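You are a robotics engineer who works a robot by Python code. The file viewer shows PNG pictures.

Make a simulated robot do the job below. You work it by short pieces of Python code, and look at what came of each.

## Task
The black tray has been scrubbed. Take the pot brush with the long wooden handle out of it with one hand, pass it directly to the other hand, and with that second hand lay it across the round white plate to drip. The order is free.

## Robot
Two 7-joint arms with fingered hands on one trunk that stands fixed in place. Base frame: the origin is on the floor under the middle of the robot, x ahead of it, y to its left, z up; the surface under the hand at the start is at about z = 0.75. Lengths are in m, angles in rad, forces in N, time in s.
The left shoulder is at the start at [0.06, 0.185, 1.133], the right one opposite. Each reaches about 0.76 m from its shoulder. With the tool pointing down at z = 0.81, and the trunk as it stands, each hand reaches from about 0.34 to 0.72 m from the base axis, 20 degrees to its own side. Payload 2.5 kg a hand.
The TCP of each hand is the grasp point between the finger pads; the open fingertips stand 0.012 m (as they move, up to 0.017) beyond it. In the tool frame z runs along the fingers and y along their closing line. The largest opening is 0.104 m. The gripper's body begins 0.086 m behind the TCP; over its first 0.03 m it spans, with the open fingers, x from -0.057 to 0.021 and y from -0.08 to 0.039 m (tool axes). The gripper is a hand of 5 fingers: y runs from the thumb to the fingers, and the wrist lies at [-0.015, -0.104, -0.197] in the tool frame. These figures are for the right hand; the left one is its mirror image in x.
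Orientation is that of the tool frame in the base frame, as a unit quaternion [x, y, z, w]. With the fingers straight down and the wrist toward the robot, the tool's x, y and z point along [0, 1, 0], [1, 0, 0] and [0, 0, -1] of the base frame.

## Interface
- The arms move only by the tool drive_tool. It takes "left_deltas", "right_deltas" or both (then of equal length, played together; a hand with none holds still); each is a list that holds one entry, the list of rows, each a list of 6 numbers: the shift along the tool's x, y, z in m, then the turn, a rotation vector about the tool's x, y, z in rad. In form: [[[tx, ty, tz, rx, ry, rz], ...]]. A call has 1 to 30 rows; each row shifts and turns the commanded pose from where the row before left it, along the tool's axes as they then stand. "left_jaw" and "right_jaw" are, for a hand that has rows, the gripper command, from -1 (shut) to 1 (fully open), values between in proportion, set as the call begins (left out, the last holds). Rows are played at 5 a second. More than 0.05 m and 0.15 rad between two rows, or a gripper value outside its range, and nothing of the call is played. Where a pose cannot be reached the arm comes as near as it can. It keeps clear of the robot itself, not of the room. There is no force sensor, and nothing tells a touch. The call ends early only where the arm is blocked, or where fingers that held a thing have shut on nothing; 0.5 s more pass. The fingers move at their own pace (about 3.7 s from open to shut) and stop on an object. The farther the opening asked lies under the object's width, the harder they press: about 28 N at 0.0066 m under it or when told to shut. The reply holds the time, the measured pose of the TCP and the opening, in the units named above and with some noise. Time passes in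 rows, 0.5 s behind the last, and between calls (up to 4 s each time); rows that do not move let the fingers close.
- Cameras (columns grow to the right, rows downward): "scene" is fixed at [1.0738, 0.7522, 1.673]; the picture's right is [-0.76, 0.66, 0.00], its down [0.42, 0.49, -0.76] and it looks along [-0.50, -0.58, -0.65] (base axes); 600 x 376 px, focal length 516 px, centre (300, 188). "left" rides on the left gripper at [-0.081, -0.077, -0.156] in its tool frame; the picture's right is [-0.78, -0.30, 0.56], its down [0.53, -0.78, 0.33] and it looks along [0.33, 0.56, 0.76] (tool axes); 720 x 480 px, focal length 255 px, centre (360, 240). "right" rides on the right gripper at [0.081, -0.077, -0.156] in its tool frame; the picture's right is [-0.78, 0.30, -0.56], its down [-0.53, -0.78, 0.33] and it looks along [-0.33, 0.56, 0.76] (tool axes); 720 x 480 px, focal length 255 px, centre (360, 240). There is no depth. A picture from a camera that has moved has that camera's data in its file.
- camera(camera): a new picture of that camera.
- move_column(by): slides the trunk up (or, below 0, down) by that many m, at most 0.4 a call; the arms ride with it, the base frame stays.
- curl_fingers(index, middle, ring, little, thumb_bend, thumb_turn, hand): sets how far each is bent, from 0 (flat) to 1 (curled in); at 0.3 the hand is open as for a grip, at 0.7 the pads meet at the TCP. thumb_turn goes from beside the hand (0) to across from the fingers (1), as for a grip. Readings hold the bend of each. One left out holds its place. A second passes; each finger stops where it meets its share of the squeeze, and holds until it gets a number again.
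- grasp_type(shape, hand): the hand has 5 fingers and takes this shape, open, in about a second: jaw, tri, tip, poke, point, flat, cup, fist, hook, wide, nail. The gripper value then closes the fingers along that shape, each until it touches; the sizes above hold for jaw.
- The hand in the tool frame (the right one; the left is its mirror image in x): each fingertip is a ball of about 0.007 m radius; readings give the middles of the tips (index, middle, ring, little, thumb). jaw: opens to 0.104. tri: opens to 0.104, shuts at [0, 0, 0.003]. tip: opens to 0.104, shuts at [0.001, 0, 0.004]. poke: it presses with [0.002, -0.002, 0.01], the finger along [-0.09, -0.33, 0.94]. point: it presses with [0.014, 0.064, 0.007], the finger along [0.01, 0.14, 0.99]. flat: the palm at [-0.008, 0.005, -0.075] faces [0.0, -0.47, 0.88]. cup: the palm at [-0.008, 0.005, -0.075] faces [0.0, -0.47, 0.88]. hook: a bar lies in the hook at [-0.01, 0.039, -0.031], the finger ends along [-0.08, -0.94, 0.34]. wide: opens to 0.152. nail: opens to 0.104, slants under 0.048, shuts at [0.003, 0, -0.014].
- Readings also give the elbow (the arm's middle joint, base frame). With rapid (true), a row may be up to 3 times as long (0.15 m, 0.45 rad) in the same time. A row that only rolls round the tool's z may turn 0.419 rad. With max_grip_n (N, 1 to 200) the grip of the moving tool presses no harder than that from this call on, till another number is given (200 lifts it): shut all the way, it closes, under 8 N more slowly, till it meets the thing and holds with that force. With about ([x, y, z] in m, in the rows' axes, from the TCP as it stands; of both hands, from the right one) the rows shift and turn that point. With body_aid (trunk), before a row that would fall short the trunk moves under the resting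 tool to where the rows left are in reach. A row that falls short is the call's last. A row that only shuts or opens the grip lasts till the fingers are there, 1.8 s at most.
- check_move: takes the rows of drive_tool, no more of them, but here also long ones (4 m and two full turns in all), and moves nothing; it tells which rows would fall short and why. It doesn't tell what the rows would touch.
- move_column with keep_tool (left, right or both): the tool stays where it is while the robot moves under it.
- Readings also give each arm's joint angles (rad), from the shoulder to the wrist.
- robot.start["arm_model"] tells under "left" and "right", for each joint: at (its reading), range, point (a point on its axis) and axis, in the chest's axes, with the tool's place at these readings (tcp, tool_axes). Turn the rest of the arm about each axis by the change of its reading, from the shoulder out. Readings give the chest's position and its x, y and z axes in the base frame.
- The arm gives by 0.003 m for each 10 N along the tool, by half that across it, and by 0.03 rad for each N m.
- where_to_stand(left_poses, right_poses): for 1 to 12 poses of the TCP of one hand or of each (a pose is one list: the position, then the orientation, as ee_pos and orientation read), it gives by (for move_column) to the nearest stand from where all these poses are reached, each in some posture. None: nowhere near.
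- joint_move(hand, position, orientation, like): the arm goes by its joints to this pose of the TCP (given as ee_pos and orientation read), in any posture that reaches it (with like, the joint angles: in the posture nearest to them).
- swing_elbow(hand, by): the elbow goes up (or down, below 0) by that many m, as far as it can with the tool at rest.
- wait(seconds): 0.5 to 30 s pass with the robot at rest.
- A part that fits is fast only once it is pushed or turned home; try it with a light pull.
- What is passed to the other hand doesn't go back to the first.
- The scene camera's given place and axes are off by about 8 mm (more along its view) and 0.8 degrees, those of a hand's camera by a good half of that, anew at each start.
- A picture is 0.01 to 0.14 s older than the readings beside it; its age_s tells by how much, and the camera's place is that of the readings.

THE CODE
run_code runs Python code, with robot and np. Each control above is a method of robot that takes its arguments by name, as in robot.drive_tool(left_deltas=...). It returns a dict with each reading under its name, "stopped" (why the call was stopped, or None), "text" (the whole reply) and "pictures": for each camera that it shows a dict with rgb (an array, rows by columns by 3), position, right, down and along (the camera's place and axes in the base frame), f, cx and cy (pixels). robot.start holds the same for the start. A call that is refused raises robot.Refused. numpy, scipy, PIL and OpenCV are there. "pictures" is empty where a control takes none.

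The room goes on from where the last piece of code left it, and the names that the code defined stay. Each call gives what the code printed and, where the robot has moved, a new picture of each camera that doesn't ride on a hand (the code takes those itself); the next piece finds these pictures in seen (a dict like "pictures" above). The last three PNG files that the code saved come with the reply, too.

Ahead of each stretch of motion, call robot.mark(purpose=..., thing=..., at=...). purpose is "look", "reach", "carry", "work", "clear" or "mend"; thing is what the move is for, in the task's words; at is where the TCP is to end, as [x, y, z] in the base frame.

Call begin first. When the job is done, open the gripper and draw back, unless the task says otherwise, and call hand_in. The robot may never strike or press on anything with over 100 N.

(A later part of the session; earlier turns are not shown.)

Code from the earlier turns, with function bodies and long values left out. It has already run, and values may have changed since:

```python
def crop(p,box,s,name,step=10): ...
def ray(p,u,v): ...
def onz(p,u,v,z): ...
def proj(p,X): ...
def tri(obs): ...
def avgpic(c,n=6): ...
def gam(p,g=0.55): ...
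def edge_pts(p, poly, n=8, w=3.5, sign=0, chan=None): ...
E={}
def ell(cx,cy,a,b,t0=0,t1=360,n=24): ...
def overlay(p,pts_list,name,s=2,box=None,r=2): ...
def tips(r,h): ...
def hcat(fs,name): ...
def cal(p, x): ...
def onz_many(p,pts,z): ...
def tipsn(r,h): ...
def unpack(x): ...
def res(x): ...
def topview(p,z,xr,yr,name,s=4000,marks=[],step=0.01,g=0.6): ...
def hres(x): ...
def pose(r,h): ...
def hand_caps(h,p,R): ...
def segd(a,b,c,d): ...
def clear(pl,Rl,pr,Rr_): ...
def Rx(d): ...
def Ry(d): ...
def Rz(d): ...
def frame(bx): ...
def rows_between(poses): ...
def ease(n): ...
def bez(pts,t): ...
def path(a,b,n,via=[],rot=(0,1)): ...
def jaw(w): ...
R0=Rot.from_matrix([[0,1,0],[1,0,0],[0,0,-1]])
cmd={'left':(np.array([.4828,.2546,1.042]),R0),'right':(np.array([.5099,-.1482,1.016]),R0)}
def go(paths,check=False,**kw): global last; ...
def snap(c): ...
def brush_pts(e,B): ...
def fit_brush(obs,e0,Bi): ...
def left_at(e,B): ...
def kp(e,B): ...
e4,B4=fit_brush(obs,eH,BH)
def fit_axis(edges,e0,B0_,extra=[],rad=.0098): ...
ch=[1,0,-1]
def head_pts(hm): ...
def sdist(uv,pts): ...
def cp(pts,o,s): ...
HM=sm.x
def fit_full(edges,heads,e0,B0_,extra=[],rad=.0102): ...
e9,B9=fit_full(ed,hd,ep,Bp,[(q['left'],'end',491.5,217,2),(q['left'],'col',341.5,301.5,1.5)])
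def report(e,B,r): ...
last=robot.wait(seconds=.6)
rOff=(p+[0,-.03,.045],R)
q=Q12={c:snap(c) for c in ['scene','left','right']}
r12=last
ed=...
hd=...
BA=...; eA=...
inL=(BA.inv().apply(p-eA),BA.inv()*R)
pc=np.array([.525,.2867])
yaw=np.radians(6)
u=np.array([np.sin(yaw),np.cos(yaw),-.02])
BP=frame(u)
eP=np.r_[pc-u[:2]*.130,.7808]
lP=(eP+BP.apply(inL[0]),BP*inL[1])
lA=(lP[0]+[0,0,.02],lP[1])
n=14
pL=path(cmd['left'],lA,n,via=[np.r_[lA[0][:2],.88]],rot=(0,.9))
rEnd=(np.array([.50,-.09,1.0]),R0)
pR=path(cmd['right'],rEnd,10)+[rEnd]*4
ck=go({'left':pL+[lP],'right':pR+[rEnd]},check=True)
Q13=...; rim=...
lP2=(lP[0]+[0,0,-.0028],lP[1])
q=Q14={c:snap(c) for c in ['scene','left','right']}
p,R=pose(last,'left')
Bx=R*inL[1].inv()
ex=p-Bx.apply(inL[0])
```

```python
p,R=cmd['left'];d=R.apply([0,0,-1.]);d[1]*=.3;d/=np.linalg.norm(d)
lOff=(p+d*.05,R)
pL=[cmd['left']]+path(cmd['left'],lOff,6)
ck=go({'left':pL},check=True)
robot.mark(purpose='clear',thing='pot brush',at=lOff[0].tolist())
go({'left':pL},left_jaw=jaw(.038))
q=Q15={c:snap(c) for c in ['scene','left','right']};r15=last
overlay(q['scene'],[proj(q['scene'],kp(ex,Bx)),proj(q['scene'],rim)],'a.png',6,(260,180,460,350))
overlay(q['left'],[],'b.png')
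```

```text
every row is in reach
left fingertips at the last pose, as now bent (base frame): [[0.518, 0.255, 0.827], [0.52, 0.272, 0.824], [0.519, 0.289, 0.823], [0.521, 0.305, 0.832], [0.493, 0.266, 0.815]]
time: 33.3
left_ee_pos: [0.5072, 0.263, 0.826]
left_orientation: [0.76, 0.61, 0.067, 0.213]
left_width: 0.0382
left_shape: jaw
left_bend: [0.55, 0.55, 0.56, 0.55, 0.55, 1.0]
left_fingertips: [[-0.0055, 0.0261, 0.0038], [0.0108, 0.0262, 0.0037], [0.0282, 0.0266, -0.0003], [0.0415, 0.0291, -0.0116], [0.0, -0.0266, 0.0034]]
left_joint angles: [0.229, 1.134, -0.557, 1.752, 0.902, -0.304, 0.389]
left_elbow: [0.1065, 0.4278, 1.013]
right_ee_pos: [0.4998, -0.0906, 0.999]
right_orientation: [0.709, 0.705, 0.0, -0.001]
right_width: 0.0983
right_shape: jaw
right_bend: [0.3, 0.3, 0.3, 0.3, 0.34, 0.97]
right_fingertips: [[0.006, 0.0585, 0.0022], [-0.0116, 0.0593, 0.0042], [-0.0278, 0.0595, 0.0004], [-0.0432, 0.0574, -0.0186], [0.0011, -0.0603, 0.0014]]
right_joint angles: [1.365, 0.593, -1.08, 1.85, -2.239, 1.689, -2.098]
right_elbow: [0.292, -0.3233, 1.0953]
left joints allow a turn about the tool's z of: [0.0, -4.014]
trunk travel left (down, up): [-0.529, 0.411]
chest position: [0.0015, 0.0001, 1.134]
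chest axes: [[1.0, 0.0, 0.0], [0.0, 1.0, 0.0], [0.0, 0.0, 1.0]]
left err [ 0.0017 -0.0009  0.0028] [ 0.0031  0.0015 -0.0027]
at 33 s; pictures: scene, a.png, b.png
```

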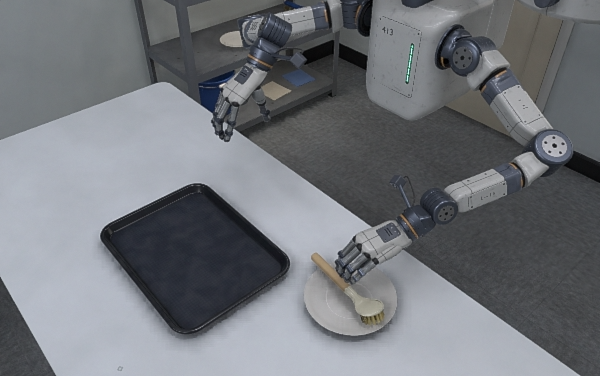

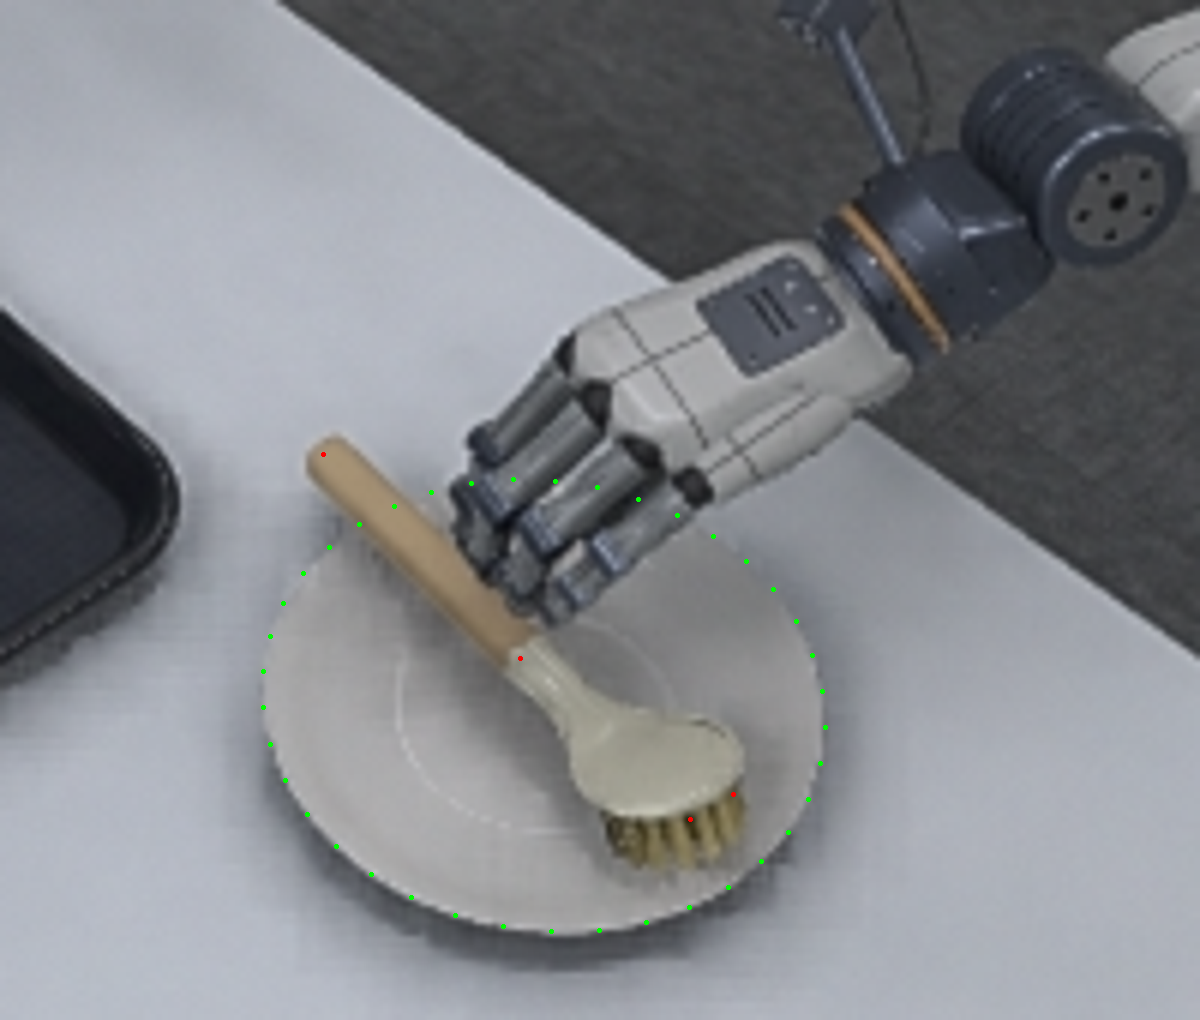

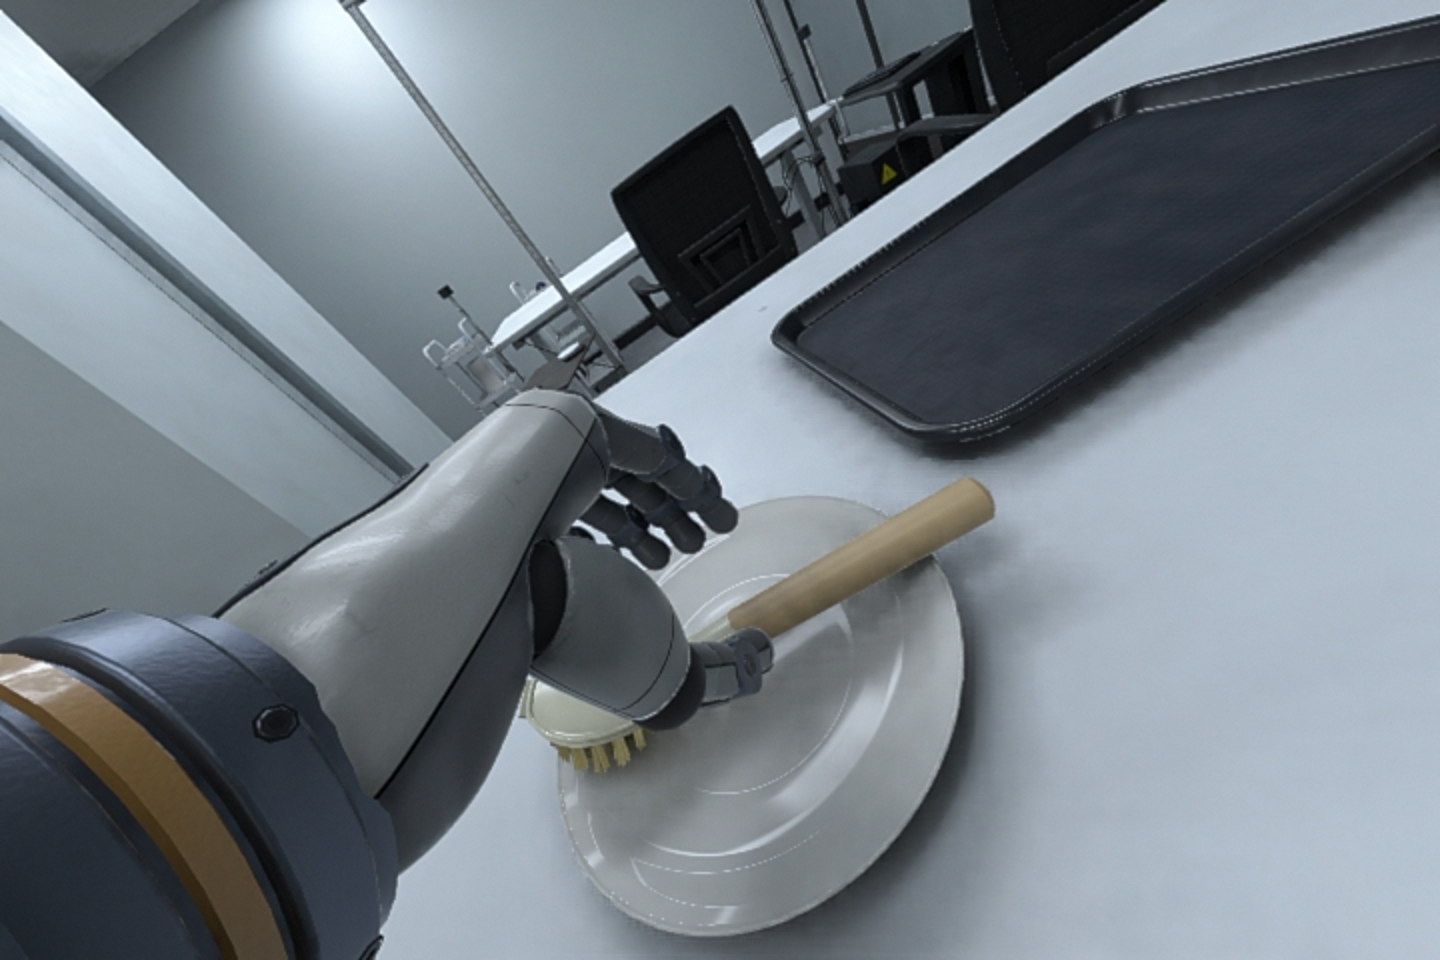

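```python
lEnd=(np.array([.48,.265,.96]),cmd['left'][1])
pL=path(cmd['left'],lEnd,11)
ck=go({'left':pL},check=True)
if ck['text'].startswith('every row'):
    robot.mark(purpose='clear',thing='pot brush',at=lEnd[0].tolist())
    go({'left':pL},left_jaw=1)
q={c:snap(c) for c in ['scene','left']}
overlay(q['scene'],[proj(q['scene'],kp(ex,Bx)),proj(q['scene'],rim),E['scene','tray']],'a.png',4,(90,170,420,350))
overlay(q['left'],[],'b.png')
```

```text
every row is in reach
left fingertips at the last pose, as now bent (base frame): [[0.504, 0.254, 0.969], [0.508, 0.27, 0.966], [0.511, 0.287, 0.967], [0.513, 0.303, 0.977], [0.458, 0.269, 0.947]]
time: 35.8
left_ee_pos: [0.4808, 0.2656, 0.9617]
left_orientation: [0.761, 0.61, 0.068, 0.213]
left_width: 0.095
left_shape: jaw
left_bend: [0.31, 0.3, 0.3, 0.33, 0.35, 0.97]
left_fingertips: [[-0.0066, 0.058, 0.0028], [0.0106, 0.0584, 0.0044], [0.028, 0.0586, 0.0004], [0.0427, 0.0535, -0.0172], [-0.0003, -0.059, 0.0014]]
left_joint angles: [0.23, 1.513, -0.349, 2.065, 1.101, -0.449, 0.593]
left_elbow: [0.0837, 0.4538, 1.1145]
right_ee_pos: [0.4998, -0.0905, 0.999]
right_orientation: [0.709, 0.705, 0.0, -0.001]
right_width: 0.0983
right_shape: jaw
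right_bend: [0.3, 0.3, 0.3, 0.3, 0.34, 0.97]
right_fingertips: [[0.006, 0.0585, 0.0022], [-0.0116, 0.0593, 0.0042], [-0.0278, 0.0595, 0.0004], [-0.0432, 0.0574, -0.0186], [0.0011, -0.0603, 0.0014]]
right_joint angles: [1.365, 0.593, -1.08, 1.85, -2.239, 1.689, -2.098]
right_elbow: [0.292, -0.3233, 1.0953]
left joints allow a turn about the tool's z of: [0.0, -2.443]
trunk travel left (down, up): [-0.529, 0.411]
chest position: [0.0015, 0.0001, 1.134]
chest axes: [[1.0, 0.0, 0.0], [0.0, 1.0, 0.0], [0.0, 0.0, 1.0]]
left err [0.0008 0.0006 0.0017] [ 0.0023  0.0029 -0.0011]
at 36 s; pictures: scene, a.png, b.png
```

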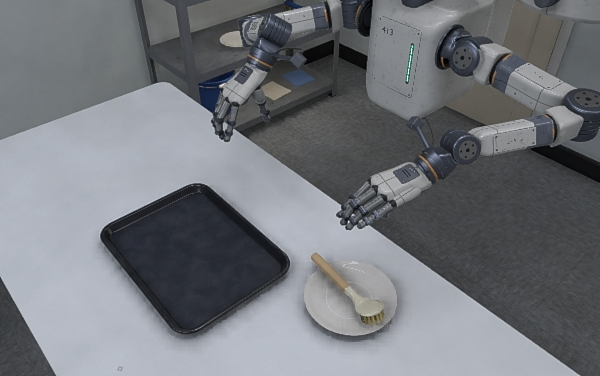

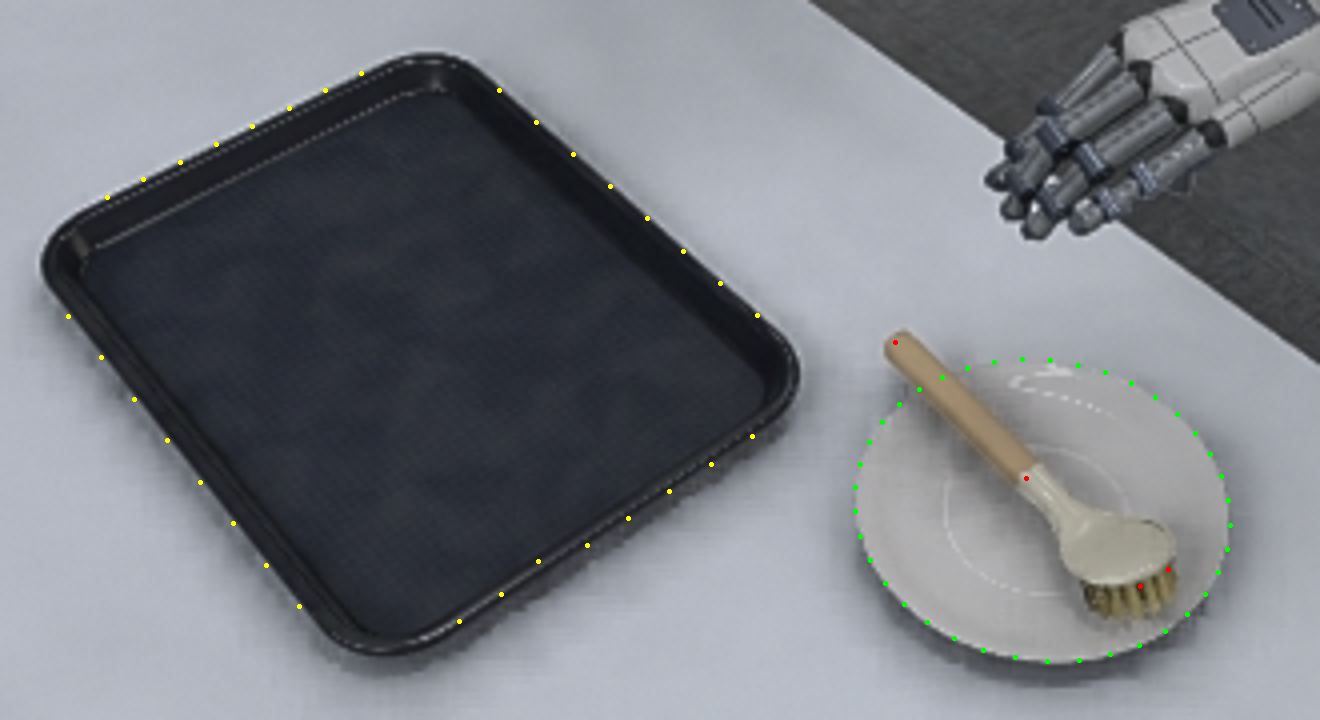

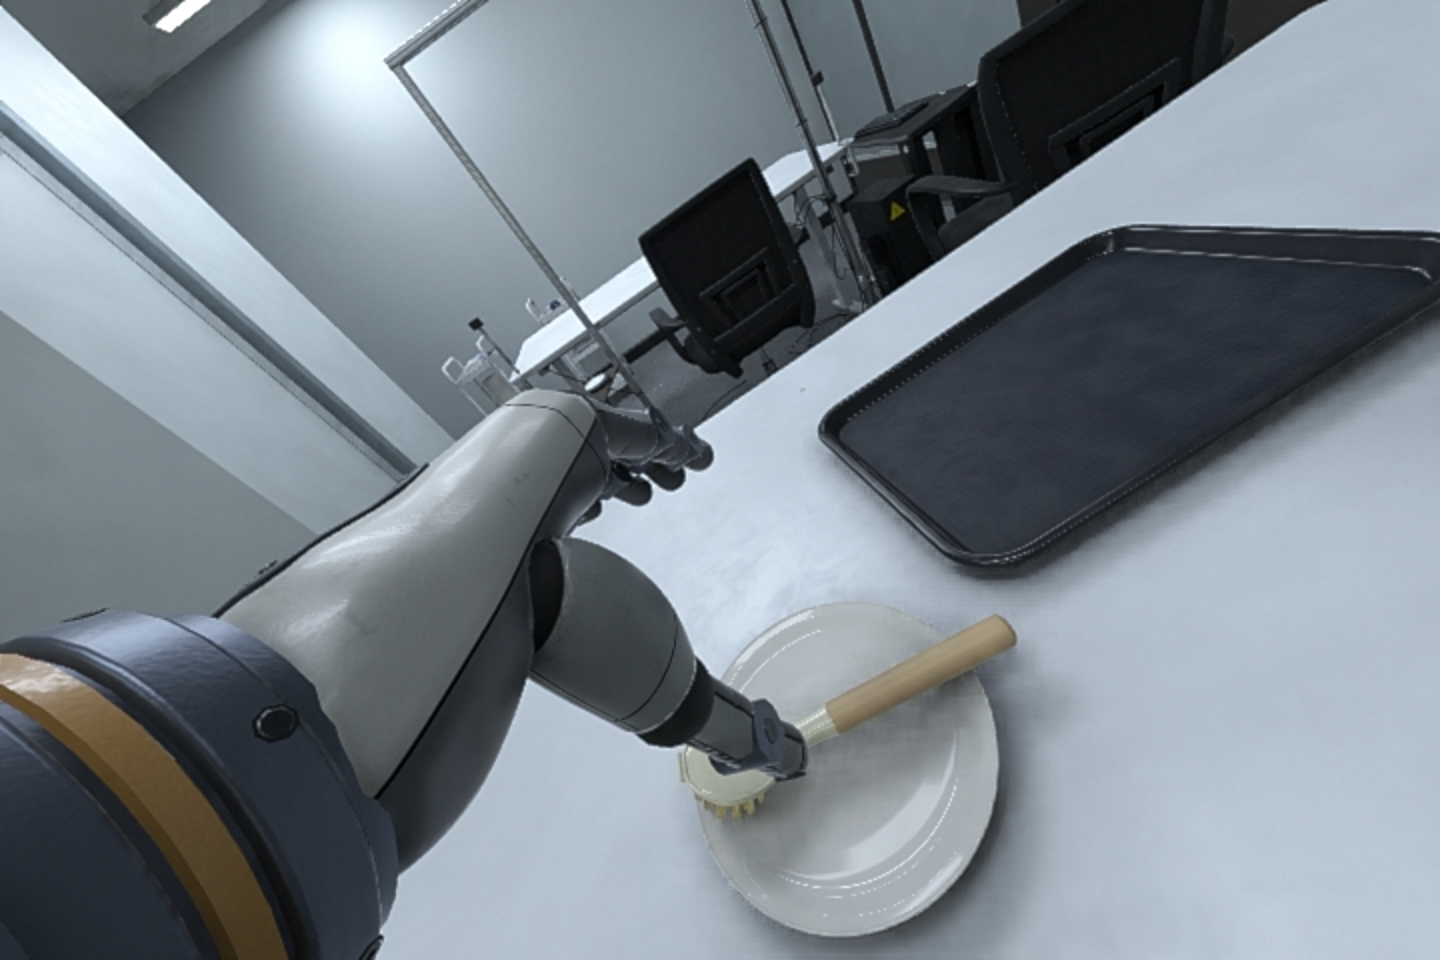

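Request:
hand_in()

```text
Handed in.
```

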